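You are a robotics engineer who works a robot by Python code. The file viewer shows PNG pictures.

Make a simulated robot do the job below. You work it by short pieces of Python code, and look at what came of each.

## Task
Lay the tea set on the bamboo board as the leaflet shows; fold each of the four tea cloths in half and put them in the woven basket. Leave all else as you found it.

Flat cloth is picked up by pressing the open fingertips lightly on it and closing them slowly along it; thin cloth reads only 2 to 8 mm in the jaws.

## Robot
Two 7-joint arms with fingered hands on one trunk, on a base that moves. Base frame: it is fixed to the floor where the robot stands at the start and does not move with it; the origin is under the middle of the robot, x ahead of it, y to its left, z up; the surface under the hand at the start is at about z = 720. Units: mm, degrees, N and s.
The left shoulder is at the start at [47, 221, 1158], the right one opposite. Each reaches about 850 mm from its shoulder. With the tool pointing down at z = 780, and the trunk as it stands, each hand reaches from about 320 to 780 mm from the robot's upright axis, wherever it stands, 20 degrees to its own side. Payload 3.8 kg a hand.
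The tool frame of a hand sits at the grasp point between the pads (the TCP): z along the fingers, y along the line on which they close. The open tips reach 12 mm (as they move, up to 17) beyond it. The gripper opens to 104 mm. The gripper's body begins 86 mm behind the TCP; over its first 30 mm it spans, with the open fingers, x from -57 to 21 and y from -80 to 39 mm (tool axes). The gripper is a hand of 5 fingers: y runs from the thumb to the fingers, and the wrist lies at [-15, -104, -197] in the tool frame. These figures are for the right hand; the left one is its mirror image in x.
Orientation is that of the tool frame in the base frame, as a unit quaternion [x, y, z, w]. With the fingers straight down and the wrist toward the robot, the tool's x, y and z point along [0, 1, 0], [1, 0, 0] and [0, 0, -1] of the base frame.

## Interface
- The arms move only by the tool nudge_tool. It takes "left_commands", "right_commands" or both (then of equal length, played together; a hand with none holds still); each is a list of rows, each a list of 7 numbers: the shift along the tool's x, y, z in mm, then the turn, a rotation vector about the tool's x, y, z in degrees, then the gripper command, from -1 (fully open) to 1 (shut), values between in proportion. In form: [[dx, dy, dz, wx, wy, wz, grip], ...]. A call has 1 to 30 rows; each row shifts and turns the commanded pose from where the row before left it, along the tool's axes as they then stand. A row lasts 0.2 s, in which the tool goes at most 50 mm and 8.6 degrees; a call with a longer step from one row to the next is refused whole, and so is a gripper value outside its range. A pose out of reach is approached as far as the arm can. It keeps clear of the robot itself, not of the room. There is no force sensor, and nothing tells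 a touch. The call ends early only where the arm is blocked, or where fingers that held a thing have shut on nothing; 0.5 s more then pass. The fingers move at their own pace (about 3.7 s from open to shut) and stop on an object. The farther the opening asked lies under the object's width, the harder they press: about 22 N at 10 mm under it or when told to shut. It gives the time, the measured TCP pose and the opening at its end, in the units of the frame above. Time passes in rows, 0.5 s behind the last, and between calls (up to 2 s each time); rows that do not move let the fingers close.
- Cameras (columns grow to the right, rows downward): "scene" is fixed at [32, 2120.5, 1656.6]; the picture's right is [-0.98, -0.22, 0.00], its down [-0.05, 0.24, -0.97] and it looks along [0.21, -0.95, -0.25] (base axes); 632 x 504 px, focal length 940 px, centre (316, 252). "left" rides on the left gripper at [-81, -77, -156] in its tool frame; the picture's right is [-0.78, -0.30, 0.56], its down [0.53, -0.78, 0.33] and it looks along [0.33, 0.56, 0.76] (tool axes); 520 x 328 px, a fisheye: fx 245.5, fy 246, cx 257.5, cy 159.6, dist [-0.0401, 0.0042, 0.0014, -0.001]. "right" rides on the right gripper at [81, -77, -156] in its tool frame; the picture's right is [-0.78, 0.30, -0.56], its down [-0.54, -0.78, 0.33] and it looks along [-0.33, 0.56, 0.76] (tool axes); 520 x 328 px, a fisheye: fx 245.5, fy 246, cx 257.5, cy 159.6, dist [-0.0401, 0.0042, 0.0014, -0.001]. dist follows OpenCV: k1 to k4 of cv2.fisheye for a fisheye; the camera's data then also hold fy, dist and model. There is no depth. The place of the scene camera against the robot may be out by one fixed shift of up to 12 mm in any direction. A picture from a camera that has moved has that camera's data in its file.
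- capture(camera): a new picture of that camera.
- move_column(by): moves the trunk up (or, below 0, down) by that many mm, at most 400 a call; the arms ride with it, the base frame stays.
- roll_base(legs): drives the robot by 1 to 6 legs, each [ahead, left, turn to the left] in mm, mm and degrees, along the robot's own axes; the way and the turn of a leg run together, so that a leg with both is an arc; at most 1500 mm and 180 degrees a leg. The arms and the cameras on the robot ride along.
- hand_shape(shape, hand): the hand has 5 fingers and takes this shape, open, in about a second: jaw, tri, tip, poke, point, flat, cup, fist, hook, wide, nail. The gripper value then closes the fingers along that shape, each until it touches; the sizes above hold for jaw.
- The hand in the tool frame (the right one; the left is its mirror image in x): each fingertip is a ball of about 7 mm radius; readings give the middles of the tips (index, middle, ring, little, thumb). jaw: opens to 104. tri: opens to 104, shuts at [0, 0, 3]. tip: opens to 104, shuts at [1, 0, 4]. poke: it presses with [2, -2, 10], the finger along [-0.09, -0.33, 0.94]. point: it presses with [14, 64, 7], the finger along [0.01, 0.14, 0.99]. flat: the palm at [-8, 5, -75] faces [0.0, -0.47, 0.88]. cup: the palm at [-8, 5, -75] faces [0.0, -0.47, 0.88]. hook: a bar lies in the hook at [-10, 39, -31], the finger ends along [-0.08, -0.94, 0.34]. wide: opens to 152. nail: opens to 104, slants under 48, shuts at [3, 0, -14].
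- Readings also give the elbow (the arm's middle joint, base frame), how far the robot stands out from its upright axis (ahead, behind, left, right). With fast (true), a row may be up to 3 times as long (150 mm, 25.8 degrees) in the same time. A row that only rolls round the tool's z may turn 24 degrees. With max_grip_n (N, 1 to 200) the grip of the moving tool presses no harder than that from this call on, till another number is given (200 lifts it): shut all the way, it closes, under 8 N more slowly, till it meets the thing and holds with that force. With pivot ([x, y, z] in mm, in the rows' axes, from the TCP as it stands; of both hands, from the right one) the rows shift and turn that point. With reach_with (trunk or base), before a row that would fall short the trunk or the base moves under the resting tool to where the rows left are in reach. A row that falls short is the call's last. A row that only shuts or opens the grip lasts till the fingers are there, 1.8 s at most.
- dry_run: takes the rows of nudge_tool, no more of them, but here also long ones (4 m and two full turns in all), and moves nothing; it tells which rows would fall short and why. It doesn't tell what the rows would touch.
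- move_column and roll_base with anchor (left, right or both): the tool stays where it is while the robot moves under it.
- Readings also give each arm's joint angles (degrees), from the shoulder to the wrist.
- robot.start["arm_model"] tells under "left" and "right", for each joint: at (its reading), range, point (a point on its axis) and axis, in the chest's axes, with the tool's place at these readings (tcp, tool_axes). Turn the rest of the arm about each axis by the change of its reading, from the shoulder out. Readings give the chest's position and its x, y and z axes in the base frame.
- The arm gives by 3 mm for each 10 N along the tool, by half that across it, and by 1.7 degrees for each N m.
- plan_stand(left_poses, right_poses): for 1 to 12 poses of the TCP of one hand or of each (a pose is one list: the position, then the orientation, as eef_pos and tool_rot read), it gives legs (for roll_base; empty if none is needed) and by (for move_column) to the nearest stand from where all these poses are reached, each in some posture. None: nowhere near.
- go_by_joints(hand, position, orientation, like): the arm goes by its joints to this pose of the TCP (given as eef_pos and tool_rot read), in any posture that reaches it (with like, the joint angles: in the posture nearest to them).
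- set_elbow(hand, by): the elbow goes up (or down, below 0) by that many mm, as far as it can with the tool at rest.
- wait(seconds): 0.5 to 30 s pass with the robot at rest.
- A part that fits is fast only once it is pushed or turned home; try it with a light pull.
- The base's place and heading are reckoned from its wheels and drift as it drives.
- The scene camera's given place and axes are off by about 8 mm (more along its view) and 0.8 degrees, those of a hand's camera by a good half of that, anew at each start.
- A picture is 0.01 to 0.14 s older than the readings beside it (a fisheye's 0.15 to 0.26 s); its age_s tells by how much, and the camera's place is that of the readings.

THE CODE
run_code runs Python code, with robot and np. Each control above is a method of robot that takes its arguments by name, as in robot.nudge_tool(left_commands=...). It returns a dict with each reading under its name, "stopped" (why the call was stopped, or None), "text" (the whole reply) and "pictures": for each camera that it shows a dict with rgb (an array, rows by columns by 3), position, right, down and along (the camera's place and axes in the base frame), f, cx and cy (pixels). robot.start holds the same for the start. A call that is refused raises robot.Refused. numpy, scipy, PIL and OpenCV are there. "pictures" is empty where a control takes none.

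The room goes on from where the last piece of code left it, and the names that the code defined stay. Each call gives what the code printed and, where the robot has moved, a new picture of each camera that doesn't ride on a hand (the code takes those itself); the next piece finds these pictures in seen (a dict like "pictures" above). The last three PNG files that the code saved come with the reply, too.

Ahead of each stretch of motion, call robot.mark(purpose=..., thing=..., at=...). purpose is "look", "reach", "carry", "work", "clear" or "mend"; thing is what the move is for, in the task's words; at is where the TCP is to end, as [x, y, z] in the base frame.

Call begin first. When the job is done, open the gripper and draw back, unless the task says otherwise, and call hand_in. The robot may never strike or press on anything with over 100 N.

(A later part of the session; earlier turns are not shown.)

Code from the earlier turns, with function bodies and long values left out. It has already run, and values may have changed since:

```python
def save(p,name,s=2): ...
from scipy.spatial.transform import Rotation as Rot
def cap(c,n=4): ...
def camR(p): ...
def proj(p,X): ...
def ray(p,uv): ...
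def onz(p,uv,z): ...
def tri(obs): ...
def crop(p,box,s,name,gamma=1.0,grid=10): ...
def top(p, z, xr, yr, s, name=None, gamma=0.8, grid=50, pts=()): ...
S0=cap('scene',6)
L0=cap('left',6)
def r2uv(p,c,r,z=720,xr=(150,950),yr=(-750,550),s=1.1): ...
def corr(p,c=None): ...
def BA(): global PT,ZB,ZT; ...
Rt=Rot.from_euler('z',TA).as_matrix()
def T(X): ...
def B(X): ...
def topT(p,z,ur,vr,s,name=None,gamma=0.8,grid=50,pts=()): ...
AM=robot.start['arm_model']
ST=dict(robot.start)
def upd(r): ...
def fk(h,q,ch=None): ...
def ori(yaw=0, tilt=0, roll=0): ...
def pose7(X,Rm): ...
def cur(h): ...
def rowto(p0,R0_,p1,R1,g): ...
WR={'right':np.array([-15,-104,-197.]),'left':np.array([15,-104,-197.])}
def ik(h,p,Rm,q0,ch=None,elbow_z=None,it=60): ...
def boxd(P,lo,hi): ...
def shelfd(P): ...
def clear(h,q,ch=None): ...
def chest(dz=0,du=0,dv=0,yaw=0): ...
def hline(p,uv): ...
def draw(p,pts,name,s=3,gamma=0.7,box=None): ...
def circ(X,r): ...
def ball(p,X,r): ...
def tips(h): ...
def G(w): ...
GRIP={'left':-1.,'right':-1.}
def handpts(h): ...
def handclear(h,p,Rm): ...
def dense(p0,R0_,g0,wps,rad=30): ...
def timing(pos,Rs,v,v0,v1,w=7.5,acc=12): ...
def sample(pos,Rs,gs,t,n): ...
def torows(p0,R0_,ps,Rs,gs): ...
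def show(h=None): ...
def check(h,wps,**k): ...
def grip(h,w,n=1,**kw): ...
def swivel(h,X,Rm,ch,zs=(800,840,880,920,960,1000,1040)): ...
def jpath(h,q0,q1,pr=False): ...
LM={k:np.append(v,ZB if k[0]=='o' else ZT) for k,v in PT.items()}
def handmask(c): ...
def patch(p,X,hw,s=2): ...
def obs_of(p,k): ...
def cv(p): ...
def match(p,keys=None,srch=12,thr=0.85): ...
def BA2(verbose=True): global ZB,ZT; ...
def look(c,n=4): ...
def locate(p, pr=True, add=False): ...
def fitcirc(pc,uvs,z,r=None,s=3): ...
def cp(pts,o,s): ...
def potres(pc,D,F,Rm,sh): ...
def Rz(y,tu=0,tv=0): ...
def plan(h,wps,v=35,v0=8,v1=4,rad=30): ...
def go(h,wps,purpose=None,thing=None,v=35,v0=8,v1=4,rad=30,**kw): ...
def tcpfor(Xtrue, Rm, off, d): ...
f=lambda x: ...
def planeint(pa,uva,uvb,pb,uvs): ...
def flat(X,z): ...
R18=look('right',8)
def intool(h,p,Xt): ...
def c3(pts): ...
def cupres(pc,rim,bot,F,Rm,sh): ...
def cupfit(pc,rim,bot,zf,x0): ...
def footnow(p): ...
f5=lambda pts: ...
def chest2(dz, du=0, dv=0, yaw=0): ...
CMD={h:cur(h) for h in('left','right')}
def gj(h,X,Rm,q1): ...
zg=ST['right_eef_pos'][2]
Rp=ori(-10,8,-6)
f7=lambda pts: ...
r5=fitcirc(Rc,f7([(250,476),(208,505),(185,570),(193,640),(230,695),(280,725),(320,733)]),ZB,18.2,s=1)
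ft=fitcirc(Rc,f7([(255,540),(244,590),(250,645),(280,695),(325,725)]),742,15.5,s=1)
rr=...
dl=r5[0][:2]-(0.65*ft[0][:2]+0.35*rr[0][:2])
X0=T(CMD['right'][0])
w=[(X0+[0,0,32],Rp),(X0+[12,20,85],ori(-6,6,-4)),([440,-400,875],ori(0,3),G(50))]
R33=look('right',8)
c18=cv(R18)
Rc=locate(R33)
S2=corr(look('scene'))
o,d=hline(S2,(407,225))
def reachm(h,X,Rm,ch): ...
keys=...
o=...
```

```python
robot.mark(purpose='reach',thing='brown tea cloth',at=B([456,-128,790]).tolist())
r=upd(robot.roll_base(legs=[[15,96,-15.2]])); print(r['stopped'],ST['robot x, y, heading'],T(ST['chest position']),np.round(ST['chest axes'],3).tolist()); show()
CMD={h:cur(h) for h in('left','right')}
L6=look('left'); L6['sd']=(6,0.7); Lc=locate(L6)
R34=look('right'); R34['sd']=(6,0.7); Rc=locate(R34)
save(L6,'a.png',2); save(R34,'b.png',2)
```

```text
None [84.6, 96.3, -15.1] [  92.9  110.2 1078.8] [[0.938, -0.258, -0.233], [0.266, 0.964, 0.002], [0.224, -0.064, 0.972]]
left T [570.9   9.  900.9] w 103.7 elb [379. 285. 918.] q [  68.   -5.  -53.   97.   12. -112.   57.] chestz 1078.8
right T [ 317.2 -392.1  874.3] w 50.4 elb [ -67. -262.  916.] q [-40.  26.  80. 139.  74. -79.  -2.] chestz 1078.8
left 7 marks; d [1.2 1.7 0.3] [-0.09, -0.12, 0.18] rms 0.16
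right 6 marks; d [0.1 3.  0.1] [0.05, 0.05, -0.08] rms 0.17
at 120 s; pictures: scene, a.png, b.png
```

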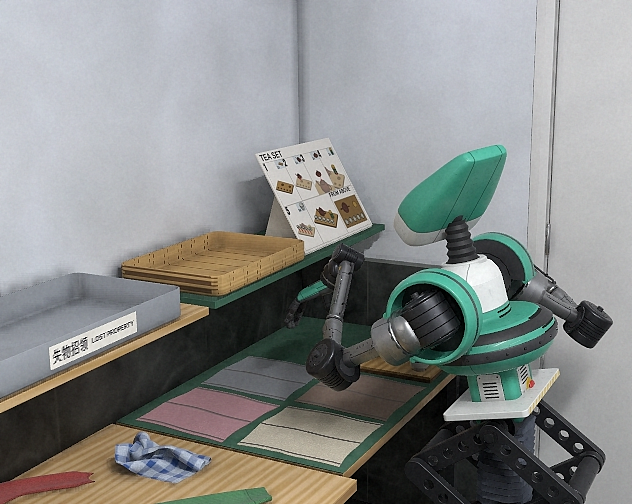

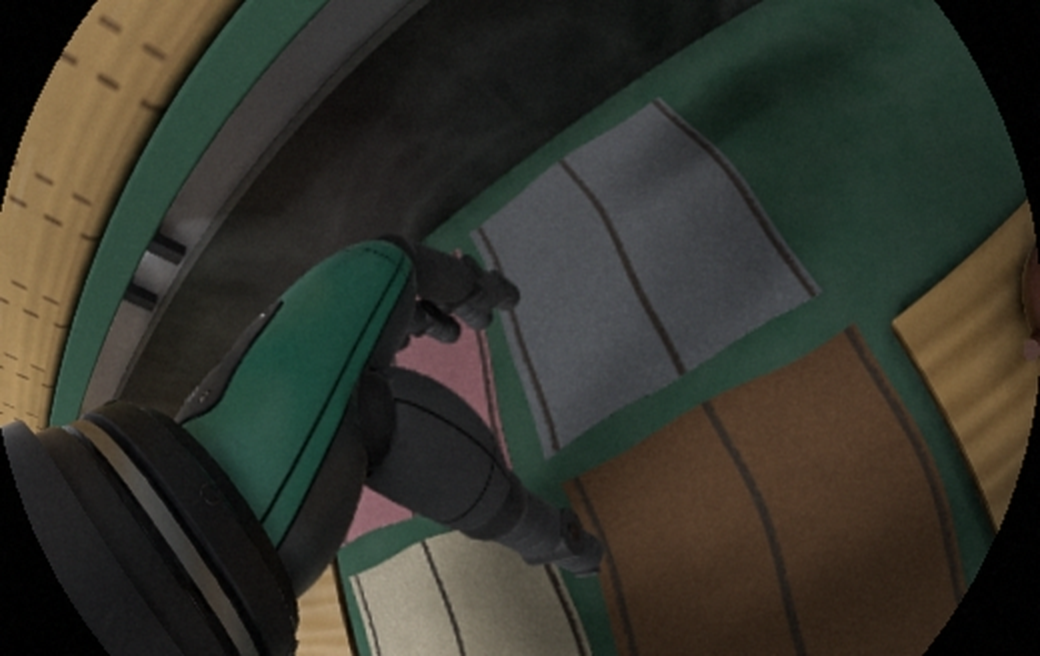

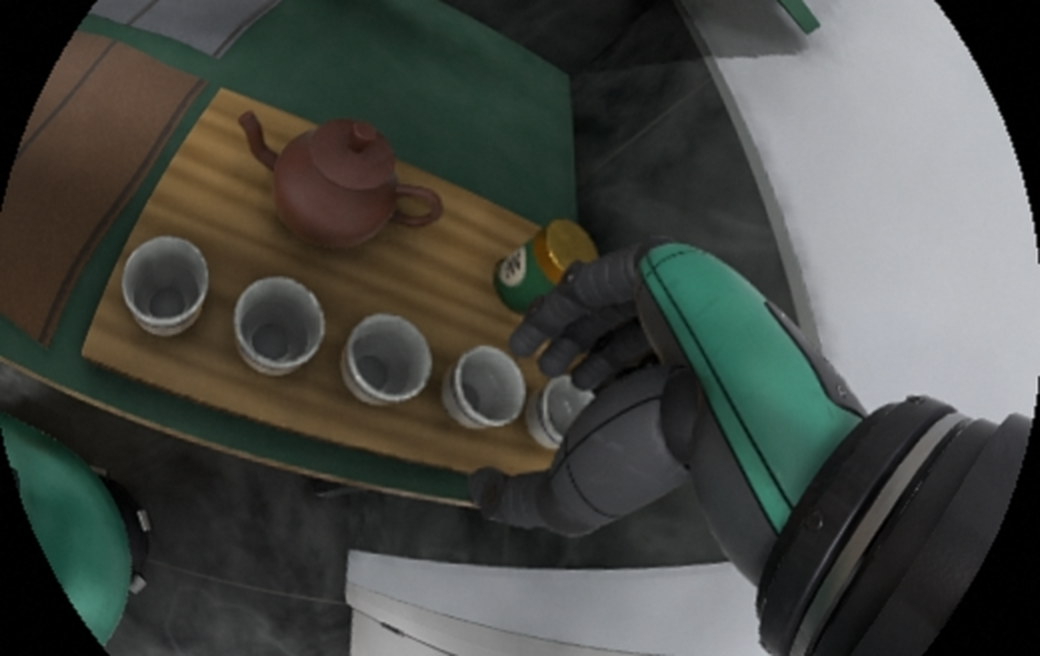

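```python
def plan2(wL,wR,v=35,v0=8,v1=4,rad=30,w=7.5):
    ds=[dense(*CMD[h],GRIP[h],wp,rad) for h,wp in(('left',wL),('right',wR))]
    ts=[timing(d[0],d[1],v,v0,v1,w) for d in ds]; n=max(1,int(np.ceil(max(t[-1] for t in ts))))
    ss=[sample(*d,t,n) for d,t in zip(ds,ts)]
    return [torows(*CMD[h],*s) for h,s in zip(('left','right'),ss)],ss
def check2(wL,wR,**k):
    rows,ss=plan2(wL,wR,**k)
    print(len(rows[0]),'rows; clear',[np.min([handclear(h,p,Rm) for p,Rm in zip(s[0],s[1])],0) for h,s in zip(('left','right'),ss)])
    t=robot.dry_run(left_commands=rows[0][:30],right_commands=rows[1][:30])['text']; l=[x for x in t.split('\n') if 'fingertips' not in x]; print(l); return l[0].startswith('every')
def go2(wL,wR,purpose=None,thing=None,v=35,v0=8,v1=4,rad=30,w=7.5,**kw):
    rows,ss=plan2(wL,wR,v,v0,v1,rad,w)
    if purpose: robot.mark(purpose=purpose,thing=thing,at=[float(x) for x in ss[1][0][-1]])
    for h,s in zip(('left','right'),ss): CMD[h]=(s[0][-1],s[1][-1])
    for i in range(0,len(rows[0]),30):
        r=upd(robot.nudge_tool(left_commands=rows[0][i:i+30],right_commands=rows[1][i:i+30],**kw))
        GRIP['left']=rows[0][i:i+30][-1][6]; GRIP['right']=rows[1][i:i+30][-1][6]
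        if r['stopped']:
            print('STOPPED',r['stopped'])
            for h in CMD: CMD[h]=cur(h)
            break
    show(); print('   off cmd',[T(cur(h)[0]-CMD[h][0]) for h in('left','right')]); return r
topT(cv(L0),ZT,(290,920),(-220,420),1.8,'a.png',0.6); topT(cv(S0),ZT,(290,920),(-220,420),1.8,'b.png',0.8)
for k in sorted(LM):
    if k[0] in 'bgcp': print(k,T(LM[k])[:2],end='; ')
print()
RL=ori(-2,1); RR=ori(5,1)
wL=[([520,45,850],RL,G(60)),([470,70,765],RL,G(38))]
wR=[([400,-300,885],ori(10,1),G(45)),([505,-170,865],ori(10,1),G(38)),([470,-124,765],RR,G(38))]
check2(wL,wR)
```

```text
bBL [329. 106.]; bBR [ 320.2 -146. ]; bMB [328.9 -23.3]; bMT [593.1 -32.4]; bTL [589.1  95.8]; bTR [ 581.2 -153.4]; cBL [321.8 374.8]; cBR [326.2 123.1]; cMB [332.8 241.8]; cMT [596.1 247.7]; cTL [585.1 376.4]; cTR [589.8 127.6]; gBL [614.8 101.8]; gBR [ 615.3 -148.8]; gMB [620.6 -28.4]; gMT [883. -27.]; gTL [876.3  99.7]; gTR [ 877.1 -148.7]; pBL [620.5 383.8]; pBR [608.7 132.6]; pMB [620.2 255.3]; pMT [884.  240.9]; pTL [884.3 369.1]; pTR [873.4 120.1]; 
15 rows; clear [array([ 52., 493.]), array([120., 135.])]
['every row is in reach']
at 120 s; pictures: scene, a.png, b.png
```

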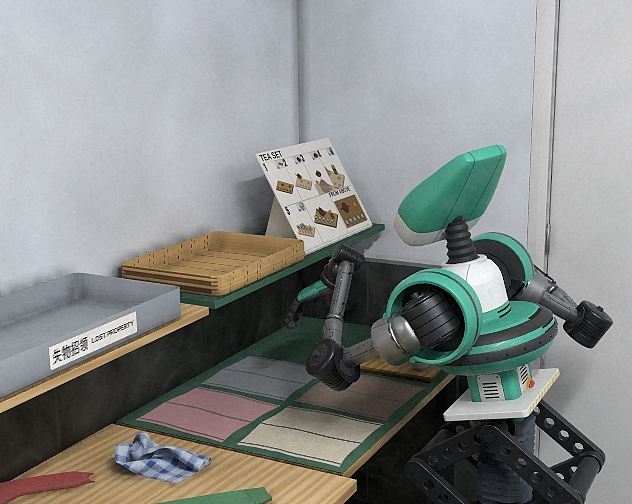

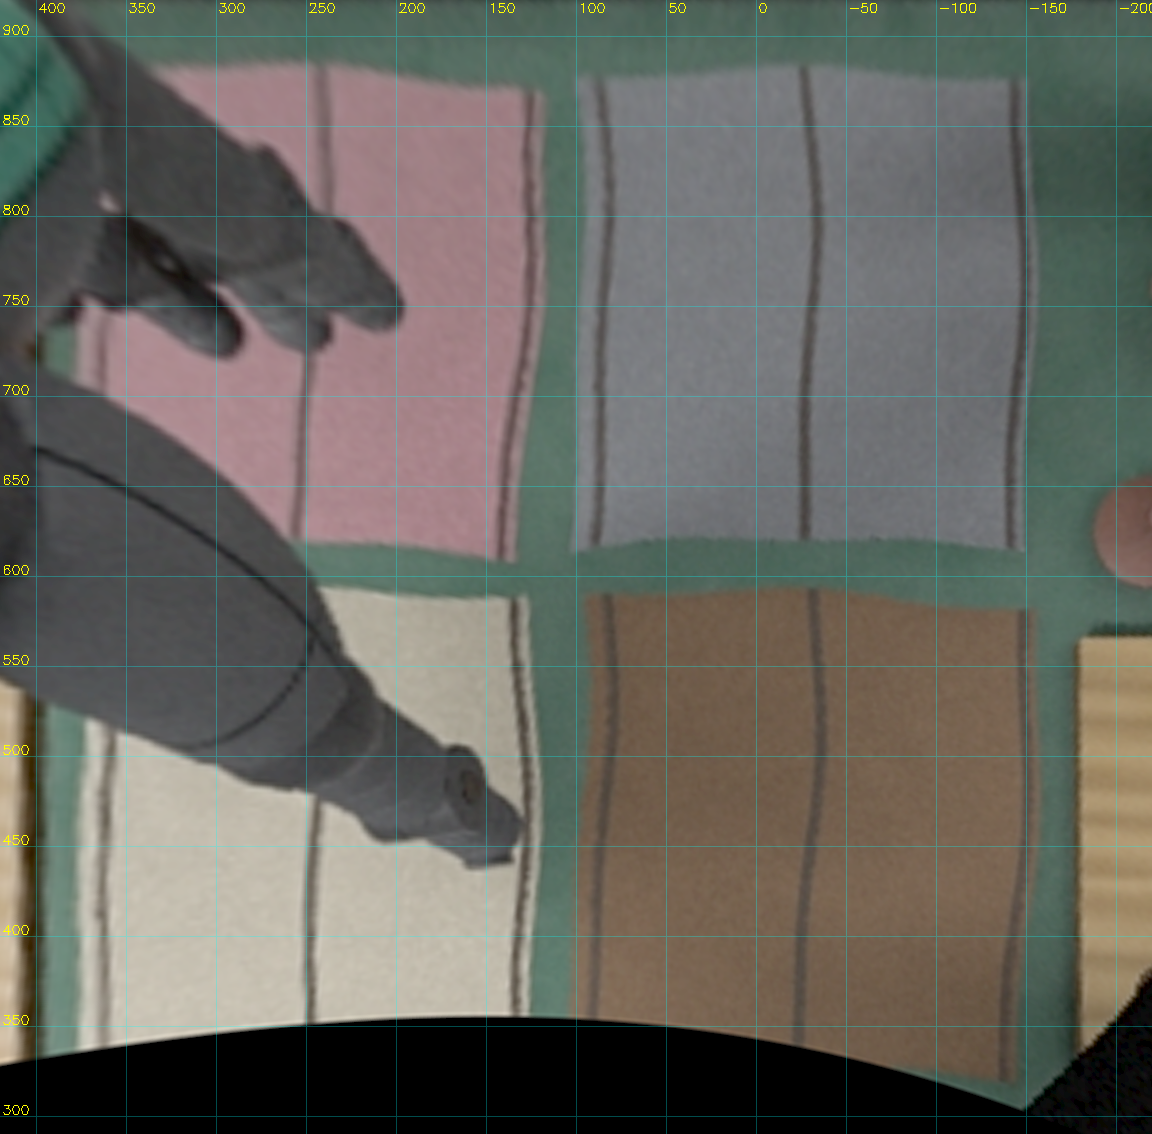

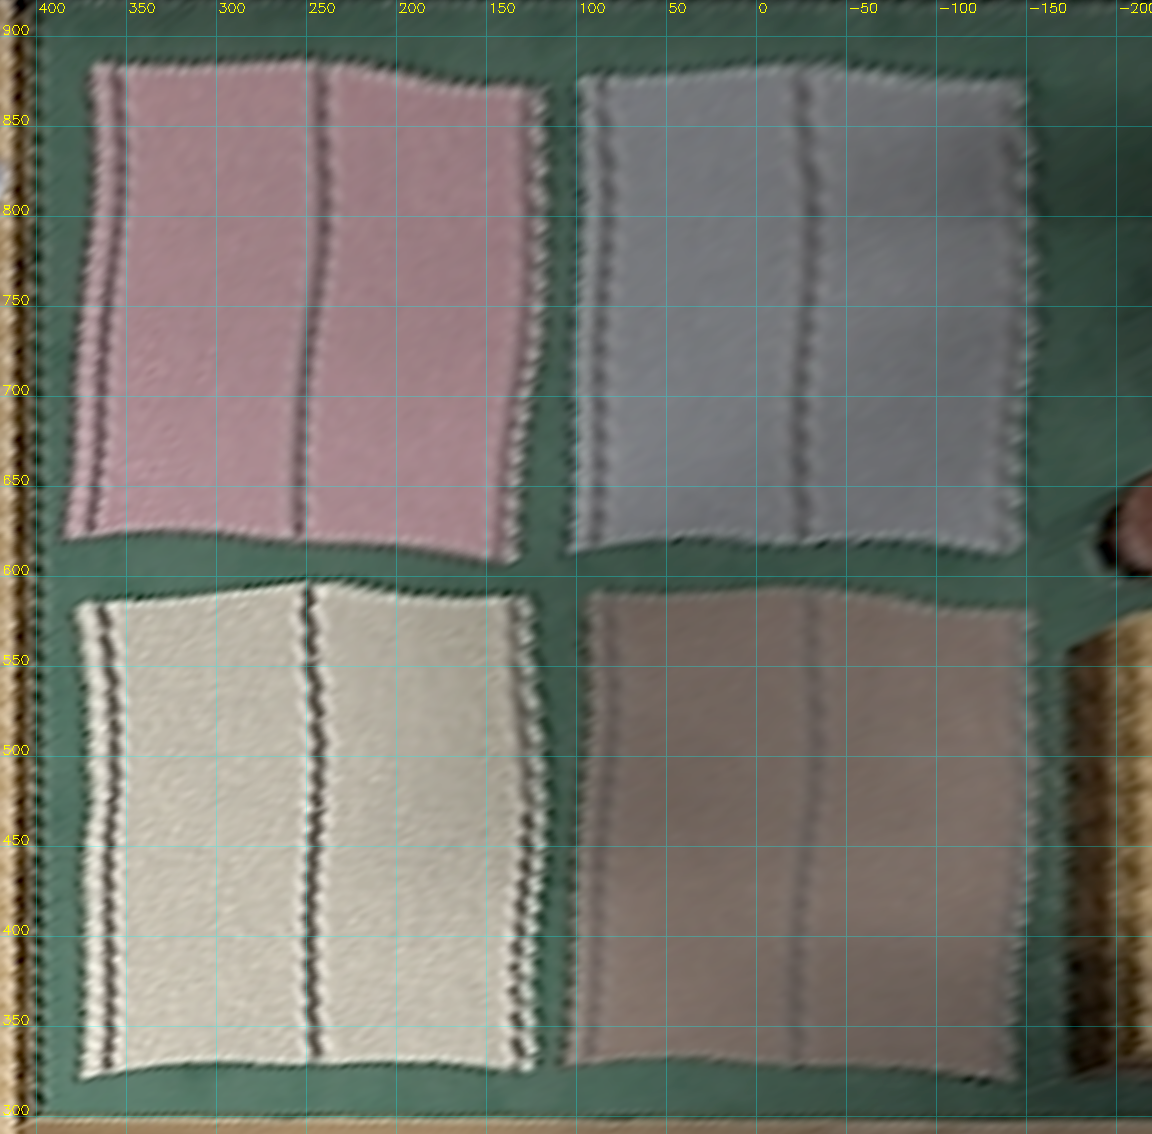

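```python
def swv(h,X,Rm,ch=None,zs=range(800,1400,50)):
    out=[]
    for seed in ([40,30,0,80,0,-60,0],[0,110,0,110,60,-30,0],[60,60,-60,110,60,-60,60],[60,60,-60,110,0,-60,100],[90,60,-90,110,-60,60,0]):
        for z in zs:
            q,e,pts=ik(h,B(X),Rm,seed,ch,elbow_z=z,it=70)
            if e<1.5 and not any(np.abs(q-o[1]).max()<12 for o in out): out.append((T(pts[3]).round(),q.round()))
    return sorted(out,key=lambda o:o[0][2])
for h,X in (('right',[354,-20,729]),('right',[354,-20,850]),('right',[645,-25,729]),('left',[568,-30,729])):
    print(h,X)
    for o in swv(h,X,ori(-92,1)): print('    ',*o)
```

```text
right [354, -20, 729]
     [ 407. -209. 1050.] [ 102.   25. -118.  128.  -97.  105.   19.]
     [ 411. -142. 1150.] [ 123.   10. -133.  128.  -83.   83.   19.]
     [ 392.  -85. 1200.] [ 134.   -2. -140.  128.  -73.   69.   16.]
right [354, -20, 850]
     [ 391. -220. 1150.] [ 123.   27. -109.  135.  -74.  108.   16.]
     [ 355. -169. 1250.] [ 146.   16. -125.  135.  -63.   87.    8.]
     [ 312. -118. 1300.] [ 159.    6. -132.  135.  -53.   74.    0.]
right [645, -25, 729]
     [ 413. -149. 1000.] [  90.   13.  -95.   64.   59. -108.  143.]
     [ 413. -149. 1000.] [  90.   13.  -95.   64. -121.  108.  -37.]
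     [ 423. -136. 1050.] [ 102.   10. -116.   64.   79.  -98.  147.]
     [ 423. -136. 1050.] [ 102.   10. -116.   64. -101.   98.  -33.]
     [ 422.  -98. 1100.] [ 114.    1. -139.   64.  102.  -85.  146.]
     [ 422.  -98. 1100.] [ 114.    1. -139.   64.  -78.   85.  -34.]
left [568, -30, 729]
     [305. 235. 854.] [ 47. -17. -24.  71.  33. -88. -58.]
     [305. 235. 854.] [  47.  -17.  -24.   71. -147.   88.  122.]
     [371. 325. 900.] [ 65.   4. -59.  71.  69. -69. -42.]
     [371. 325. 900.] [  65.    4.  -59.   71. -111.   69.  138.]
     [400. 347. 950.] [ 78.   9. -79.  71.  87. -57. -40.]
     [400. 347. 950.] [ 78.   9. -79.  71. -93.  57. 140.]
     [ 417.  349. 1000.] [ 90.   9. -97.  71. 105. -46. -41.]
     [ 417.  349. 1000.] [ 90.   9. -97.  71. -75.  46. 139.]
     [ 425.  335. 1050.] [ 102.    6. -114.   71.  127.  -36.  -48.]
     [ 425.  335. 1050.] [ 102.    6. -114.   71.  -53.   36.  132.]
     [ 423.  303. 1100.] [ 113.   -1. -132.   71.  161.  -29.  -66.]
     [ 423.  303. 1100.] [ 113.   -1. -132.   71.  -19.   29.  114.]
at 120 s; pictures: none, as the robot has not moved
```

```python
for yn in (-92,-78,-65):
    RL=ori(-92,1); RR=ori(yn,1)
    wL=[([560,0,850],ori(-45,1),G(60)),([568,-30,770],RL,G(38)),([568,-30,729],RL,G(38))]
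    wR=[([420,-300,885],ori(-5,1),G(45)),([440,-130,860],ori(yn*.5,1),G(38)),([354,-20,770],RR,G(38)),([354,-20,729],RR,G(38))]
    print(yn); check2(wL,wR)
for yn in (-78,-65):
  for X in ([354,-20,729],[380,0,850]):
    print(yn,X)
    for o in swv('right',X,ori(yn,1),zs=range(950,1350,50)): print('    ',*o)
```

```text
-92
20 rows; clear [array([ 29., 484.]), array([161., 133.])]
['right hand would fall short: row 6, 7, 8, 9, 10, 11, 12, 13, 14, 15, 16, 17 (row 6: joint 4 at its end (1 is at the shoulder); short by 19.0 mm and 5.0 degrees; another posture of the arm reaches the last pose; with reach_with the robot looks for a place from which the rows are in reach)']
-78
19 rows; clear [array([ 30., 484.]), array([169., 133.])]
['right hand would fall short: row 6, 7, 8, 9, 10, 11, 12, 13, 14, 15, 16 (row 6: joint 4 at its end (1 is at the shoulder); short by 19.0 mm and 4.0 degrees; the last pose is in reach with the trunk moved by 100.0 mm; with reach_with the robot looks for a place from which the rows are in reach)']
-65
18 rows; clear [array([ 29., 484.]), array([169., 133.])]
['right hand would fall short: row 6, 7, 8, 9, 10, 11, 12, 13, 14, 15, 16 (row 6: joint 4 at its end (1 is at the shoulder); short by 23.0 mm and 4.0 degrees; the last pose is in reach with the trunk moved by 50.0 mm; with reach_with the robot looks for a place from which the rows are in reach)']
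-78 [354, -20, 729]
     [ 407. -208. 1050.] [ 102.   24. -119.  133. -105.  107.   10.]
     [ 412. -138. 1150.] [ 123.    9. -133.  133.  -92.   84.   13.]
     [ 392.  -81. 1200.] [ 134.   -2. -139.  133.  -83.   70.   13.]
-78 [380, 0, 850]
     [ 397. -205. 1150.] [ 122.   24. -108.  133.  -82.  109.    3.]
     [ 358. -155. 1250.] [ 145.   13. -123.  133.  -70.   88.   -2.]
     [ 312. -104. 1300.] [ 159.    3. -131.  133.  -60.   73.   -9.]
-65 [354, -20, 729]
     [ 406. -212. 1050.] [ 103.   25. -121.  137. -114.  108.    1.]
     [ 412. -138. 1150.] [ 124.    9. -134.  137. -100.   86.    8.]
     [ 392.  -80. 1200.] [ 134.   -2. -139.  137.  -93.   71.   10.]
-65 [380, 0, 850]
     [ 394. -212. 1150.] [ 122.   25. -108.  138.  -89.  109.   -6.]
     [ 356. -164. 1250.] [ 145.   15. -122.  138.  -78.   87.   -8.]
     [ 312. -117. 1300.] [ 159.    6. -129.  138.  111.  -73.  167.]
     [ 312. -117. 1300.] [ 159.    6. -129.  138.  -69.   73.  -13.]
at 120 s; pictures: scene
```

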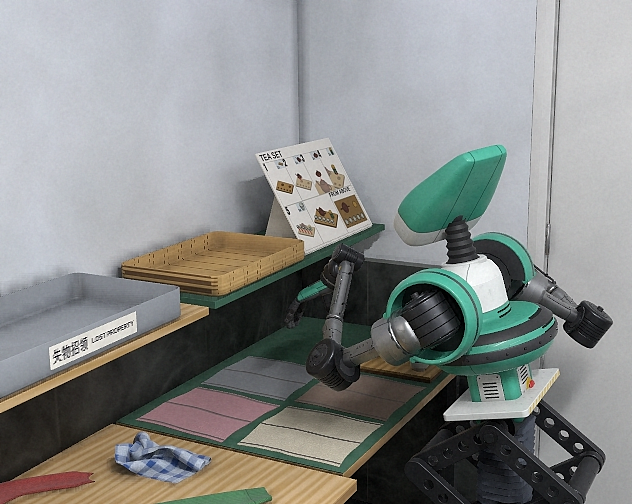

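```python
def dr2(wL,wR,step=1,**k):
    # long dry run: waypoint to waypoint
    rows=[]
    for h,wp in(('left',wL),('right',wR)):
        rows.append(torows(*CMD[h],[B(w[0]) for w in wp],[w[1] for w in wp],[GRIP[h]]*len(wp)))
    t=robot.dry_run(left_commands=rows[0],right_commands=rows[1])['text']; print([x for x in t.split('\n') if 'fingertips' not in x])
def pair(c,ang,half=107,tl=0,mis=(0,0)):
    # left/right TCP poses of a pair whose line is along v at ang 0
    d=np.array([-np.sin(np.radians(ang)),np.cos(np.radians(ang)),0])*half
    return (np.array(c)+d,ori(ang+mis[0],tl)),(np.array(c)-d,ori(ang+mis[1],tl))
for yn in (-92,-78):
    RL=ori(-92,1); RR=ori(yn,1); m=(0,yn+92)
    wL=[([565,10,880],ori(-10,1)),([560,60,850],ori(-30,1)),([560,60,830],ori(-60,1)),([568,-30,770],RL),([568,-30,729],RL)]
    wR=[([420,-300,885],ori(-5,1)),([510,-190,860],ori(-20,1)),([450,-100,820],ori(yn*.7,1)),([354,-20,770],RR),([354,-20,729],RR)]
    for c,a,tl in [([465,-15,855],-92,0),([480,30,880],-60,0),([505,70,920],-30,0),([545,110,1000],0,0),([545,130,1130],0,10),([560,140,1240],0,30),([865,140,1225],0,40),([795,140,1075],0,15)]:
        l,r=pair(c,a,tl=tl,mis=m); wL.append(l); wR.append(r)
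    print(yn); dr2(wL,wR)
```

```text
-92
['right hand would fall short: row 4, 5, 6, 7, 12, 13 (row 4: joint 1, 7 at its end (1 is at the shoulder); short by 75.0 mm and 16.0 degrees; another posture of the arm reaches the last pose; with reach_with the robot looks for a place from which the rows are in reach)']
-78
['right hand would fall short: row 4, 5, 6, 7, 8, 12, 13 (row 4: joint 2, 7 at its end (1 is at the shoulder); short by 55.0 mm and 10.0 degrees; another posture of the arm reaches the last pose; with reach_with the robot looks for a place from which the rows are in reach)']
at 120 s; pictures: scene
```

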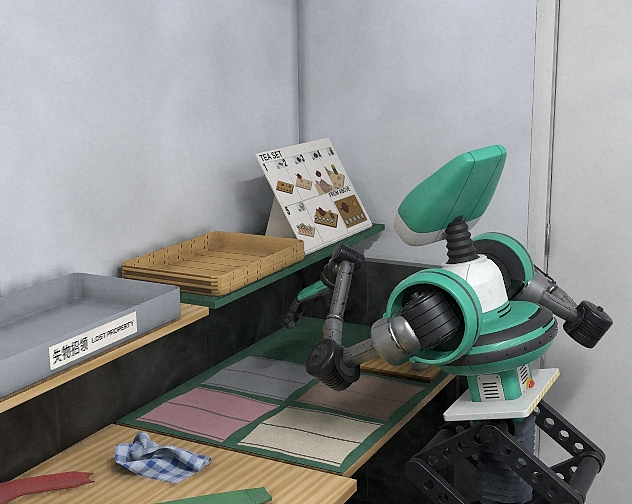

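```python
Z0={h:fk(h,[0]*7,([0,0,0],np.eye(3))) for h in('left','right')}
def aik(h,X,Rm,ch,phis=np.arange(-180,180,5)):
    # all swivels; returns q (n,7) on the branch q2<90,q6<0 and others
    m=1 if h=='left' else -1; C=np.array(ch[1]).T
    Rl_=C.T@Rm; p=C.T@(B(X)-ch[0]); t0,Rz0,pts,ax=Z0[h]
    Rw=Rl_@Rz0.T; W=p-Rw@(t0-pts[5]); S_=pts[1]; d=W-S_; D=np.linalg.norm(d)
    a=pts[3]-S_; a[1]=0; b=pts[5]-pts[3]; b[1]=0
    q4s=np.arange(2,144.1,.5); ws=a+Rot.from_rotvec(np.radians(q4s)[:,None]*[0,-1,0]).apply(b); Ds=np.linalg.norm(ws,axis=1); i0=Ds.argmax()
    if D>Ds[i0] or D<Ds[-1]: return np.zeros((0,7)),np.zeros((0,3)),D
    q4=np.interp(-D,-Ds[i0:],q4s[i0:]); R4=Rot.from_rotvec(np.radians(q4)*np.array([0,-1,0])); w0=a+R4.apply(b)
    k=np.cross(w0,d); Q0=Rot.from_rotvec(k/np.linalg.norm(k)*np.arctan2(np.linalg.norm(k),w0@d))
    Ru=Rot.from_rotvec(np.radians(phis)[:,None]*d/D)*Q0
    e=Ru.as_euler('YXZ',degrees=True); w=((Ru*R4).inv()*Rot.from_matrix(Rw)).as_euler('ZYZ',degrees=True)
    q=np.stack([-e[:,0],m*e[:,1],m*e[:,2],q4+0*e[:,0],m*w[:,0],-w[:,1],m*w[:,2]],1)
    E=T((S_+Ru.apply(a))@C.T+ch[0]); return q,E,D
LO,HI=np.array(AM['right']['range']).T
def marg(q): return np.minimum(q-LO,HI-q)[:,[0,1,2,4,5,6]].min(1)
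def best(h,X,Rm,ch):
    q,E,D=aik(h,X,Rm,ch)
    if not len(q): return -99,D,None,None
    mg=marg(q); i=mg.argmax(); return mg[i],D,q[i].round(),E[i].round()
ch=(np.array(ST['chest position']),np.array(ST['chest axes']))
print(best('right',[645,-25,729],ori(-92,1),ch)); 
q=best('right',[645,-25,729],ori(-92,1),ch)[2]; print(T(fk('right',q)[0]))
for dz in (-80,0,60,100):
  for ub in (55,100):
    for vb in (112,180,240):
        ch=chest2(dz,ub,vb,-15.2); s=''
        for nm,h,X,Rm in [('n92','right',[354,-20,729],ori(-92,1)),('n75','right',[354,-20,729],ori(-75,1)),('lift','right',[390,-10,850],ori(-70,0)),('far','left',[568,-30,729],ori(-92,1)),('bk','right',[645,-25,729],ori(-80,1)),('rise','right',[550,45,ch[0][2]-200],ori(10,0)),('BsR','right',[875,45,1190],ori(10,40)),('BsL','left',[875,255,1190],ori(0,40)),('FeR','right',[765,45,1075],ori(10,0))]:
            b=best(h,X,Rm,ch); s+=' %s %d/%d'%(nm,b[0],b[1])
        print(dz,ub,vb,s)
```

```text
(np.float64(20.6863393480981), np.float64(558.4481279013719), array([ 106.,    8., -122.,   64.,   86.,  -94.,  147.]), array([ 424., -127., 1066.]))
[644.2 -20.5 729.6]
-80 55 112  n92 11/324 n75 7/299 lift 6/285 far 31/542 bk 23/536 rise 43/341 BsR 38/589 BsL 45/578 FeR 38/583
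-80 55 180  n92 6/287 n75 10/261 lift -99/244 far 17/577 bk 25/516 rise 44/323 BsR 47/581 BsL 35/590 FeR 43/573
-80 55 240  n92 6/266 n75 -99/240 lift -99/220 far 0/613 bk 25/505 rise 48/319 BsR 52/581 BsL 24/606 FeR 42/571
-80 100 112  n92 20/296 n75 13/274 lift 1/253 far 36/505 bk 21/496 rise 40/299 BsR 47/548 BsL 52/537 FeR 40/543
-80 100 180  n92 14/256 n75 -99/233 lift -99/207 far 23/543 bk 23/474 rise 42/279 BsR 54/539 BsL 44/549 FeR 40/532
-80 100 240  n92 -99/232 n75 -99/208 lift -99/178 far 9/580 bk 23/463 rise 46/274 BsR 59/539 BsL 35/566 FeR 40/529
0 55 112  n92 7/389 n75 12/366 lift 2/325 far 21/596 bk 27/591 rise 44/368 BsR 37/592 BsL 44/581 FeR 37/586
0 55 180  n92 8/360 n75 16/336 lift 7/290 far -99/628 bk 31/573 rise 47/351 BsR 46/584 BsL 35/592 FeR 47/576
0 55 240  n92 11/343 n75 20/320 lift 14/270 far -99/661 bk 32/563 rise 50/347 BsR 52/583 BsL 23/608 FeR 50/574
0 100 112  n92 14/363 n75 12/343 lift 3/294 far 29/560 bk 26/553 rise 43/326 BsR 47/549 BsL 54/537 FeR 46/543
0 100 180  n92 10/331 n75 17/310 lift 7/255 far 14/594 bk 28/533 rise 44/307 BsR 56/540 BsL 44/549 FeR 49/532
0 100 240  n92 13/313 n75 22/292 lift -99/232 far -99/628 bk 29/523 rise 48/302 BsR 62/539 BsL 35/567 FeR 49/530
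60 55 112  n92 9/445 n75 15/424 lift 7/369 far -99/642 bk -99/638 rise 45/388 BsR 33/604 BsL 41/593 FeR 34/598
60 55 180  n92 14/419 n75 20/398 lift 12/338 far -99/672 bk 20/622 rise 48/373 BsR 43/596 BsL 31/604 FeR 43/588
60 55 240  n92 17/405 n75 24/384 lift 16/321 far -99/703 bk 33/613 rise 51/369 BsR 49/596 BsL 16/620 FeR 50/586
60 100 112  n92 11/420 n75 17/401 lift 8/338 far 17/607 bk 26/601 rise 43/346 BsR 45/560 BsL 52/548 FeR 44/554
60 100 180  n92 14/393 n75 23/374 lift 12/305 far -99/639 bk 34/584 rise 46/328 BsR 54/551 BsL 42/560 FeR 54/544
60 100 240  n92 18/377 n75 25/359 lift 16/286 far -99/671 bk 36/575 rise 49/324 BsR 60/551 BsL 32/577 FeR 55/541
100 55 112  n92 12/485 n75 19/464 lift 10/402 far -99/675 bk -99/672 rise 46/402 BsR 27/617 BsL 37/605 FeR 29/611
100 55 180  n92 17/461 n75 23/441 lift 15/374 far -99/704 bk -99/657 rise 49/387 BsR 38/609 BsL 25/616 FeR 39/601
100 55 240  n92 20/448 n75 27/428 lift 19/359 far -99/733 bk -99/648 rise 52/384 BsR 44/608 BsL -99/632 FeR 46/599
100 100 112  n92 13/460 n75 19/442 lift 12/373 far -99/641 bk -99/636 rise 43/360 BsR 42/572 BsL 49/561 FeR 42/567
100 100 180  n92 17/436 n75 25/417 lift 15/343 far -99/671 bk 23/620 rise 47/343 BsR 51/564 BsL 40/572 FeR 51/556
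100 100 240  n92 21/422 n75 28/404 lift 20/326 far -99/702 bk 34/611 rise 50/339 BsR 57/563 BsL 29/589 FeR 56/554
at 120 s; pictures: none, as the robot has not moved
```

```python
def branches(h,X,Rm,ch):
    q,E,D=aik(h,X,Rm,ch,np.arange(-180,180,3))
    if not len(q): return q,E
    wr=lambda a:(a+180)%360-180
    f=q.copy(); f[:,4]=wr(f[:,4]+180); f[:,5]*=-1; f[:,6]=wr(f[:,6]+180)
    Q=np.vstack([q,f]); E=np.vstack([E,E])
    s=Q.copy(); s[:,0]=wr(s[:,0]+180); s[:,1]=180-s[:,1]; s[:,2]=wr(s[:,2]+180)
    Q=np.vstack([Q,s]); E=np.vstack([E,E]); ok=marg(Q)>0
    return Q[ok],E[ok]
def widest(h,poses,ch,pr=True,start=None):
    Ls=[branches(h,X,Rm,ch) for X,Rm in poses]
    for i,l in enumerate(Ls):
        if not len(l[0]): print('no posture at',i,poses[i][0]); return
    cost=lambda Q: 40/(marg(Q)+1)
    c=cost(Ls[0][0])+(0 if start is None else np.abs(Ls[0][0]-start).max(1)); bk=[]
    for a,b in zip(Ls[:-1],Ls[1:]):
        dd=np.abs(b[0][:,None]-a[0][None]).max(2); tot=c[None]+(dd/12)**2+1000*(dd>30); j=tot.argmin(1); c=tot.min(1)+cost(b[0]); bk.append(j)
    i=c.argmin(); print('cost',c[i].round()); idx=[i]
    for j in bk[::-1]: idx.append(j[idx[-1]])
    idx=idx[::-1]; qs=np.array([l[0][k] for l,k in zip(Ls,idx)])
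    if pr:
        for n in range(0,len(qs),pr): print('  ',np.round(poses[n][0]),qs[n].round(),Ls[n][1][idx[n]].round(),marg(qs[n:n+1]).round())
    return qs
def pairpath(keys,mis,half=107,n=4):
    K=np.array([list(c)+[a,tl] for c,a,tl in keys],float); out=[]
    for a,b in zip(K[:-1],K[1:]):
        for t in np.arange(n)/n: out.append(a+(b-a)*t)
    out.append(K[-1]); ps=[pair(k[:3],k[3],half,k[4],mis) for k in out]
    return [p[0] for p in ps],[p[1] for p in ps]
ch=(np.array(ST['chest position']),np.array(ST['chest axes']))
keys=[([461,-25,729],-92,1),([468,-15,850],-92,0),([480,30,870],-60,0),([505,80,900],-30,0),([545,130,960],0,0),([545,150,1130],0,10),([560,160,1240],0,30),([865,160,1225],0,40),([875,160,1185],0,40),([795,160,1075],0,15)]
pl,prr=pairpath(keys,(0,0))
qs=widest('right',prr,ch,2); ql=widest('left',pl,ch,4)
```

```text
cost 70.0
   [354. -21. 729.] [ 116.   17. -128.  128.  -88.   91.   19.] [ 414. -173. 1114.] [19.]
   [358. -16. 790.] [ 127.   18. -124.  132.  -78.   92.   16.] [ 399. -180. 1166.] [23.]
   [361. -11. 850.] [ 139.   19. -121.  134.  -67.   92.   10.] [ 369. -184. 1224.] [23.]
   [370. -18. 860.] [ 146.   20. -123.  139.  -72.   89.   -3.] [ 349. -187. 1250.] [24.]
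   [387. -24. 870.] [ 146.   26. -121.  143.  -83.   91.  -17.] [ 342. -219. 1243.] [24.]
   [417. -21. 885.] [ 146.   33. -121.  143.  -93.   91.  -34.] [ 331. -250. 1233.] [24.]
   [452. -13. 900.] [ 142.   41. -117.  141. -103.   90.  -54.] [ 325. -283. 1206.] [25.]
   [497.   2. 930.] [ 140.   45. -112.  135. -106.   83.  -77.] [ 318. -300. 1193.] [30.]
   [545.  23. 960.] [ 130.   46. -101.  124. -107.   79. -100.] [ 332. -303. 1163.] [36.]
   [ 545.   33. 1045.] [ 137.   44.  -95.  121. -100.   84. -103.] [ 323. -293. 1195.] [31.]
   [ 545.   43. 1130.] [ 143.   40.  -89.  114.  -97.   89. -107.] [ 316. -278. 1224.] [26.]
   [ 552.   48. 1185.] [ 146.   39.  -86.  112. -102.   89. -107.] [ 310. -272. 1237.] [24.]
   [ 560.   53. 1240.] [ 145.   37.  -80.  110. -111.   91. -109.] [ 316. -264. 1238.] [24.]
   [ 712.   53. 1232.] [ 133.   29.  -83.   88. -127.   75. -118.] [ 364. -226. 1205.] [37.]
   [ 865.   53. 1225.] [ 128.    8.  -89.   43. -128.   50. -131.] [ 398. -125. 1189.] [31.]
   [ 870.   53. 1205.] [ 126.    9.  -90.   46. -130.   49. -129.] [ 402. -130. 1181.] [32.]
   [ 875.   53. 1185.] [ 124.   10.  -91.   47. -132.   48. -126.] [ 405. -134. 1172.] [32.]
   [ 835.   53. 1130.] [ 124.   15.  -92.   57. -122.   58. -128.] [ 402. -159. 1171.] [38.]
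   [ 795.   53. 1075.] [ 123.   18.  -93.   63. -113.   66. -129.] [ 401. -173. 1166.] [41.]
cost 53.0
   [568. -29. 729.] [ 82.  10. -84.  71.  92. -53. -40.] [405. 351. 964.] [33.]
   [575. -19. 850.] [ 94.  12. -81.  77.  98. -63. -33.] [ 421.  364. 1026.] [35.]
   [573.  84. 870.] [100.  36. -87. 104.  81. -55.  11.] [ 387.  476. 1057.] [59.]
   [558. 173. 900.] [113.  51. -95. 121.  70. -62.  48.] [ 339.  537. 1101.] [52.]
   [545. 237. 960.] [ 128.   55. -100.  127.   73.  -79.   75.] [ 308.  553. 1147.] [36.]
   [ 545.  257. 1130.] [142.  55. -87. 119.  83. -89.  64.] [ 283.  553. 1189.] [26.]
   [ 560.  267. 1240.] [142.  55. -77. 117.  71. -88.  60.] [ 278.  553. 1196.] [27.]
   [ 865.  267. 1225.] [124.  24. -81.  54.  51. -50.  41.] [ 393.  420. 1170.] [46.]
   [ 875.  267. 1185.] [119.  25. -81.  57.  47. -47.  45.] [ 398.  428. 1151.] [48.]
   [ 795.  267. 1075.] [116.  32. -81.  71.  62. -68.  42.] [ 388.  461. 1133.] [47.]
at 120 s; pictures: none, as the robot has not moved
```

```python
def fkb(h,Q,ch=None):
    # batch FK -> tcp, R, elbow, fore start, wrist (table frame)
    t0,Rz0,pts,ax=Z0[h]; n=len(Q); Rm=np.tile(np.eye(3),(n,1,1)); t=np.zeros((n,3)); P_=[]
    for i in range(7):
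        P_.append(np.einsum('nij,j->ni',Rm,pts[i])+t)
        q=Rot.from_rotvec(np.radians(Q[:,i:i+1])*ax[i]).as_matrix()
        t=t+np.einsum('nij,nj->ni',Rm,pts[i]-np.einsum('nij,j->ni',q,pts[i])); Rm=Rm@q
    cp_,ca=(ST['chest position'],ST['chest axes']) if ch is None else ch; C=Rt.T@np.array(ca).T; c=T(cp_)
    return (np.einsum('nij,j->ni',Rm,t0)+t)@C.T+c, C@Rm@Rz0, P_[3]@C.T+c, P_[4]@C.T+c, P_[5]@C.T+c
def obst(X):
    d=np.stack([shelfd(X),boxd(X,[297,-560,690],[920,1500,720]),boxd(X,[340,-545,720],[535,-190,825]),X[...,1]+578,boxd(X,[100,20,1130],[305,210,1420]),boxd(X,[-100,-60,800],[200,290,1150])],-1)
    return d
def jeval(h,Q):
    p,Rm,E,F_,W=fkb(h,Q); H=handpts(h); X=p[:,None]+np.einsum('nij,kj->nki',Rm,H[:,:3])
    d=obst(X)-H[:,3][None,:,None]; s=np.linspace(0,1,5)[None,:,None]
    d2=obst(F_[:,None]+(W-F_)[:,None]*s)-30; d3=obst(E[:,None])-68
    return p,Rm,E,np.concatenate([d,d2,d3],1).min(1)
def seg(a,b,n=14): return a+(b-a)*np.linspace(0,1,n)[:,None]
def report(h,Q):
    p,Rm,E,d=jeval(h,Q); r=Rot.from_matrix(Rm)
    print(' len',np.linalg.norm(np.diff(p,axis=0),axis=1).sum().round(),'rot',np.degrees((r[:-1].inv()*r[1:]).magnitude()).sum().round(),'clear shelf,table,set,wall,head,body',d.min(0).round())
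    for i in range(0,len(Q),2): print('    ',p[i].round(),Rm[i][:,2].round(2).tolist(),'E',E[i].round())
q0=np.array(ST['right_joint angles']); qh=np.array([127,18,-124,132,-78,92,16.])
report('right',seg(q0,qh))
from scipy.optimize import minimize
def cost(qm,h,q0,q1,k):
    qs=[q0]+list(qm.reshape(k,7))+[q1]; Q=np.vstack([seg(a,b,10)[:-1] for a,b in zip(qs[:-1],qs[1:])]+[q1])
    p,Rm,E,d=jeval(h,Q); r=Rot.from_matrix(Rm)
    return np.linalg.norm(np.diff(p,axis=0),axis=1).sum()+2*np.degrees((r[:-1].inv()*r[1:]).magnitude()).sum()+0.5*np.linalg.norm(np.diff(E,axis=0),axis=1).sum()+0.3*(np.maximum(0,np.array([60,50,45,30,45,15])-d)**2).sum()+sum(np.abs(a-b).max() for a,b in zip(qs[:-1],qs[1:]))
res=[]
for seed in ([40,80,-30,125,0,0,0],[0,95,20,125,60,-30,0],[80,90,-70,125,-20,20,20]):
    s=minimize(cost,seed,args=('right',q0,qh,1),method='Powell',bounds=list(zip(LO+5,HI-5)),options=dict(maxfev=2500,xtol=.5,ftol=1e-3)); res.append((s.fun,s.x)); print(round(s.fun),s.x.round())
qm=min(res,key=lambda r:r[0])[1]; report('right',np.vstack([seg(q0,qm,10),seg(qm,qh,10)]))
```

```text
len 1796.0 rot 331.0 clear shelf,table,set,wall,head,body [ 15.  47. -24. 116. -38. -13.]
     [ 317. -392.  875.] [0.05, -0.01, -1.0] E [ -67. -263.  916.]
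     [ 500. -335.  908.] [0.58, -0.03, -0.81] E [  29. -252.  833.]
     [ 609. -184. 1069.] [0.96, 0.06, -0.29] E [ 149. -235.  804.]
     [ 531.   31. 1249.] [0.84, 0.37, 0.39] E [ 266. -215.  831.]
     [ 301.  217. 1250.] [0.15, 0.77, 0.62] E [ 357. -196.  903.]
     [ 151.  254. 1020.] [-0.49, 0.87, -0.0] E [ 407. -184. 1002.]
     [252. 102. 801.] [-0.33, 0.39, -0.86] E [ 413. -178. 1113.]
4036 [ 18.  73. -37. 134.  18.  13. -34.]
2899 [ 24. 118.  27. 139.  30. -41.  88.]
3450 [ 68.  86. -69. 128. -64. 106.   9.]
 len 1425.0 rot 312.0 clear shelf,table,set,wall,head,body [ 50.  58.  42. 106.  37.  12.]
     [ 317. -392.  875.] [0.05, -0.01, -1.0] E [ -67. -263.  916.]
     [ 460. -342.  964.] [0.35, -0.03, -0.93] E [  23. -340.  921.]
     [ 545. -257. 1078.] [0.61, -0.02, -0.79] E [ 105. -388.  978.]
     [ 572. -161. 1175.] [0.79, 0.03, -0.61] E [ 151. -404. 1070.]
     [ 566.  -82. 1234.] [0.88, 0.07, -0.47] E [ 149. -385. 1173.]
     [ 559.  -57. 1251.] [0.9, 0.07, -0.42] E [ 130. -364. 1219.]
     [ 554.  -59. 1225.] [0.92, 0.28, -0.25] E [ 141. -402. 1106.]
     [ 490.   75. 1148.] [0.72, 0.68, -0.13] E [ 227. -385. 1031.]
     [ 346.  186. 1001.] [0.19, 0.93, -0.31] E [ 333. -321. 1038.]
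     [298.  92. 815.] [-0.14, 0.48, -0.86] E [ 395. -229. 1117.]
at 120 s; pictures: none, as the robot has not moved
```

```python
RL=ori(-92,1); RR=ori(-92,1)
def tail(keys,mis=(0,0),half=107):
    ps=[pair(c,a,half,tl,mis) for c,a,tl in keys]; return [p[0] for p in ps],[p[1] for p in ps]
keys=[([461,-25,729],-92,1),([470,-12,850],-92,0),([492,40,870],-60,0),([518,90,900],-30,0),([545,135,960],0,0),([545,150,1130],0,10),([560,160,1240],0,30),([865,160,1225],0,40),([795,160,1075],0,15)]
tl_,tr_=tail(keys)
for name,wR in dict(
  a=[([370,-290,880],ori(45,0)),([380,-150,870],ori(90,0)),([370,-80,850],ori(135,0)),([360,-40,830],ori(180,0)),([356,-25,810],ori(225,0)),([354,-21,780],RR)],
  b=[([400,-290,880],ori(40,0)),([430,-150,860],ori(90,0)),([400,-90,820],ori(135,0)),([370,-60,800],ori(180,0)),([356,-35,785],ori(225,0)),([354,-21,770],RR)],
  c=[([400,-250,880],ori(50,0)),([400,-100,830],ori(95,0)),([350,-90,800],ori(135,0)),([330,-100,790],ori(180,0)),([345,-70,780],ori(225,0)),([354,-21,770],RR)]).items():
    wL=[([570,10,880],ori(-15,1)),([570,15,850],ori(-35,1)),([570,10,830],ori(-55,1)),([570,0,810],ori(-75,1)),([570,-15,790],ori(-88,1)),([568,-29,770],RL)]
    print(name); dr2(wL+tl_,wR+tr_)
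```

```text
a
['right hand would fall short: row 9, 10, 11, 12, 13, 14, 15 (row 9: joint 6, 7 at its end (1 is at the shoulder); short by 29.0 mm and 22.0 degrees; another posture of the arm reaches the last pose; with reach_with the robot looks for a place from which the rows are in reach)']
b
['right hand would fall short: row 9, 10, 11, 12, 13, 14, 15 (row 9: joint 6, 7 at its end (1 is at the shoulder); short by 29.0 mm and 22.0 degrees; another posture of the arm reaches the last pose; with reach_with the robot looks for a place from which the rows are in reach)']
c
['right hand would fall short: row 9, 10, 11, 12, 13, 14, 15 (row 9: joint 6, 7 at its end (1 is at the shoulder); short by 29.0 mm and 22.0 degrees; another posture of the arm reaches the last pose; with reach_with the robot looks for a place from which the rows are in reach)']
at 120 s; pictures: scene
```

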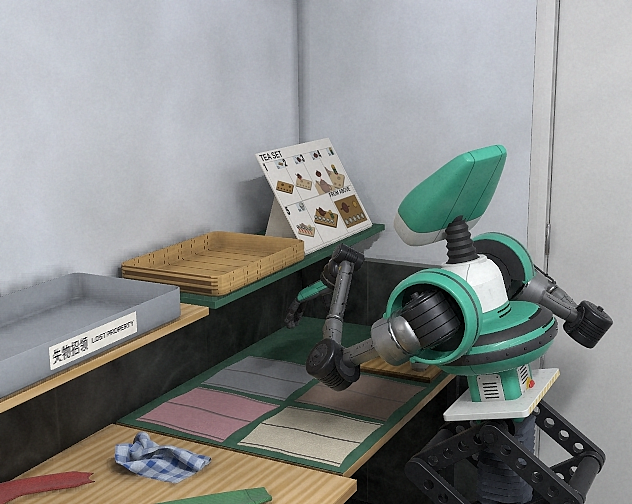

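```python
q0=np.array(ST['right_joint angles']); cand=[]
for X in ([400,-250,880],[430,-170,870],[400,-110,850],[380,-60,830],[450,-100,850]):
  for yw in (40,70,100,130,160):
    Q,E=branches('right',X,ori(yw,0),ch)
    for q,e in zip(Q[::2],E[::2]):
        if q[5]>8 and q[1]<85 and q[0]>20 and q[4]<0 and marg(q[None])[0]>12:
            p,Rm,EE,d=jeval('right',seg(q0,q)); r=Rot.from_matrix(Rm)
            ln=np.linalg.norm(np.diff(p,axis=0),axis=1).sum()+np.linalg.norm(p[-1]-[354,-21,770]); ro=np.degrees((r[:-1].inv()*r[1:]).magnitude()).sum()+268-yw
            pen=(np.maximum(0,np.array([60,50,45,30,45,15])-d.min(0))**2).sum()
            cand.append((ln+2*ro+.5*pen,X,yw,q,ln,ro,d.min(0)))
cand.sort(key=lambda c:c[0])
for c in cand[:8]: print(round(c[0]),c[1],c[2],c[3].round(),round(c[4]),round(c[5]),c[6].round())
report('right',seg(q0,cand[0][3]))
```

```text
1892 [380, -60, 830] 100 [ 22.  68. -12. 136. -79.  80. 129.] 1065 393 [ 51.  99.  42.  97. 106. 121.]
1985 [430, -170, 870] 100 [ 21.  63.   6. 119. -72. 100. 116.] 1119 403 [ 66. 139.  34.  67. 163. 135.]
2004 [380, -60, 830] 130 [ 40.  56. -28. 127. -75. 101. 109.] 1128 387 [ 47.  99.  40.  97.  88. 122.]
2026 [380, -60, 830] 100 [ 27.  73. -18. 136. -76.  75. 128.] 1078 389 [ 42.  99.  42. 103. 104. 119.]
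2049 [450, -100, 850] 100 [ 33.  50.  -9. 120. -84. 101. 124.] 1100 409 [ 56. 119.  29.  68. 151. 135.]
2109 [450, -100, 850] 100 [ 34.  56. -12. 120. -80.  96. 124.] 1110 406 [ 49. 119.  29.  74. 152. 135.]
2146 [380, -60, 830] 130 [ 46.  61. -35. 127. -72.  96. 107.] 1148 384 [ 39.  99.  39. 103.  88. 122.]
2186 [400, -110, 850] 130 [ 43.  64. -26. 122. -68. 103. 101.] 1169 386 [ 42. 119.  32.  96. 101. 135.]
 len 989.0 rot 225.0 clear shelf,table,set,wall,head,body [ 51.  99.  42.  97. 106. 121.]
     [ 317. -392.  875.] [0.05, -0.01, -1.0] E [ -67. -263.  916.]
     [ 444. -409.  931.] [0.48, -0.15, -0.86] E [ -22. -289.  893.]
     [ 534. -355. 1031.] [0.85, -0.12, -0.51] E [  25. -311.  882.]
     [ 560. -226. 1114.] [0.97, 0.19, -0.15] E [  70. -330.  884.]
     [ 520.  -73. 1113.] [0.78, 0.62, -0.12] E [ 111. -346.  895.]
     [ 451.   19. 1015.] [0.42, 0.76, -0.5] E [ 144. -361.  916.]
     [396.  -6. 881.] [0.11, 0.35, -0.93] E [ 168. -373.  942.]
at 120 s; pictures: none, as the robot has not moved
```

```python
wL=[([570,25,850],ori(-45,1),G(38))]
wR=[([400,-280,885],ori(20,0),G(42)),([450,-130,850],ori(48,0),G(38))]
if check2(wL,wR): go2(wL,wR,'reach','brown tea cloth',v=35,v1=8)
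q0=np.array(ST['right_joint angles']); cand=[]
for X in ([450,-130,850],[430,-100,840],[410,-70,830],[390,-50,820]):
  for yw in (50,70,90,110,130):
    Q,E=branches('right',X,ori(yw,0),ch)
    for q,e in zip(Q,E):
        if q[5]>5 and q[4]<0 and marg(q[None])[0]>10:
            p,Rm,EE,d=jeval('right',seg(q0,q)); r=Rot.from_matrix(Rm)
            ln=np.linalg.norm(np.diff(p,axis=0),axis=1).sum()+np.linalg.norm(p[-1]-[354,-21,770]); ro=np.degrees((r[:-1].inv()*r[1:]).magnitude()).sum()+268-yw
            pen=(np.maximum(0,np.array([60,50,45,30,45,15])-d.min(0))**2).sum()
            cand.append((ln+2*ro+.5*pen,X,yw,q,ln,ro,d.min(0),e))
cand.sort(key=lambda c:c[0])
for c in cand[:10]: print(round(c[0]),c[1],c[2],c[3].round(),round(c[4]),round(c[5]),c[6].round(),c[7].round())
report('right',seg(q0,cand[0][3]))
```

```text
13 rows; clear [array([ 49., 493.]), array([147., 134.])]
['every row is in reach']
left T [569.7  25.7 850.4] w 37.4 elb [382. 396. 930.] q [ 71.  18. -60. 103.  46. -79.  25.] chestz 1079.4
right T [ 450.5 -128.3  850.4] w 38.2 elb [ 120. -400. 1029.] q [-32.  79.  43. 137.  89. -58. -11.] chestz 1079.4
   off cmd [array([-0.3,  0.7,  0.4]), array([0.5, 1.7, 0.4])]
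1229 [410, -70, 830] 70 [ -1. 136.  -6. 140. -12.  16. 101.] 401 268 [ 80. 100.  21. 109. 155.  98.] [ 209. -318. 1262.]
1251 [430, -100, 840] 70 [  2. 136. -10. 135.  -5.  23.  92.] 423 267 [ 73. 110.  21. 109. 167. 129.] [ 201. -316. 1267.]
1252 [390, -50, 820] 90 [ -9. 136.   2. 137. -13.  26.  88.] 429 265 [ 74.  90.  21. 109. 164. 104.] [ 238. -315. 1251.]
1268 [410, -70, 830] 70 [ -0. 133.  -6. 140. -22.  17. 109.] 425 274 [ 72. 100.  21. 109. 153.  98.] [ 205. -328. 1253.]
1277 [410, -70, 830] 90 [ -7. 136.   0. 133. -10.  31.  84.] 451 267 [ 64. 100.  21. 109. 171. 129.] [ 233. -314. 1255.]
1279 [390, -50, 820] 90 [ -9. 133.   3. 137. -20.  26.  94.] 446 269 [ 67.  90.  21. 109. 163. 104.] [ 234. -325. 1241.]
1281 [430, -100, 840] 70 [  2. 134. -10. 135. -13.  24.  99.] 442 273 [ 66. 110.  21. 109. 166. 129.] [ 197. -326. 1258.]
1282 [430, -100, 840] 50 [  7. 137. -14. 142. -27.   8. 129.] 421 284 [ 76. 110.  21. 109. 146. 105.] [ 181. -317. 1272.]
1302 [410, -70, 830] 90 [ -7. 133.   1. 133. -15.  32.  89.] 466 271 [ 59. 100.  21. 109. 170. 129.] [ 229. -324. 1246.]
1305 [390, -50, 820] 90 [-10. 130.   4. 137. -26.  27.  99.] 463 274 [ 59.  90.  21. 109. 161. 104.] [ 231. -334. 1231.]
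 len 305.0 rot 70.0 clear shelf,table,set,wall,head,body [ 80. 100.  21. 109. 155.  98.]
     [ 450. -128.  851.] [-0.0, -0.0, -1.0] E [ 120. -399. 1029.]
     [ 497. -110.  858.] [0.16, -0.03, -0.99] E [ 152. -401. 1059.]
     [528. -82. 873.] [0.31, -0.0, -0.95] E [ 178. -398. 1093.]
     [537. -49. 885.] [0.4, 0.08, -0.91] E [ 198. -388. 1130.]
     [520. -22. 884.] [0.39, 0.16, -0.9] E [ 210. -373. 1169.]
     [484. -16. 868.] [0.29, 0.19, -0.94] E [ 215. -354. 1209.]
     [436. -42. 842.] [0.1, 0.09, -0.99] E [ 213. -329. 1246.]
at 123 s; pictures: scene
```

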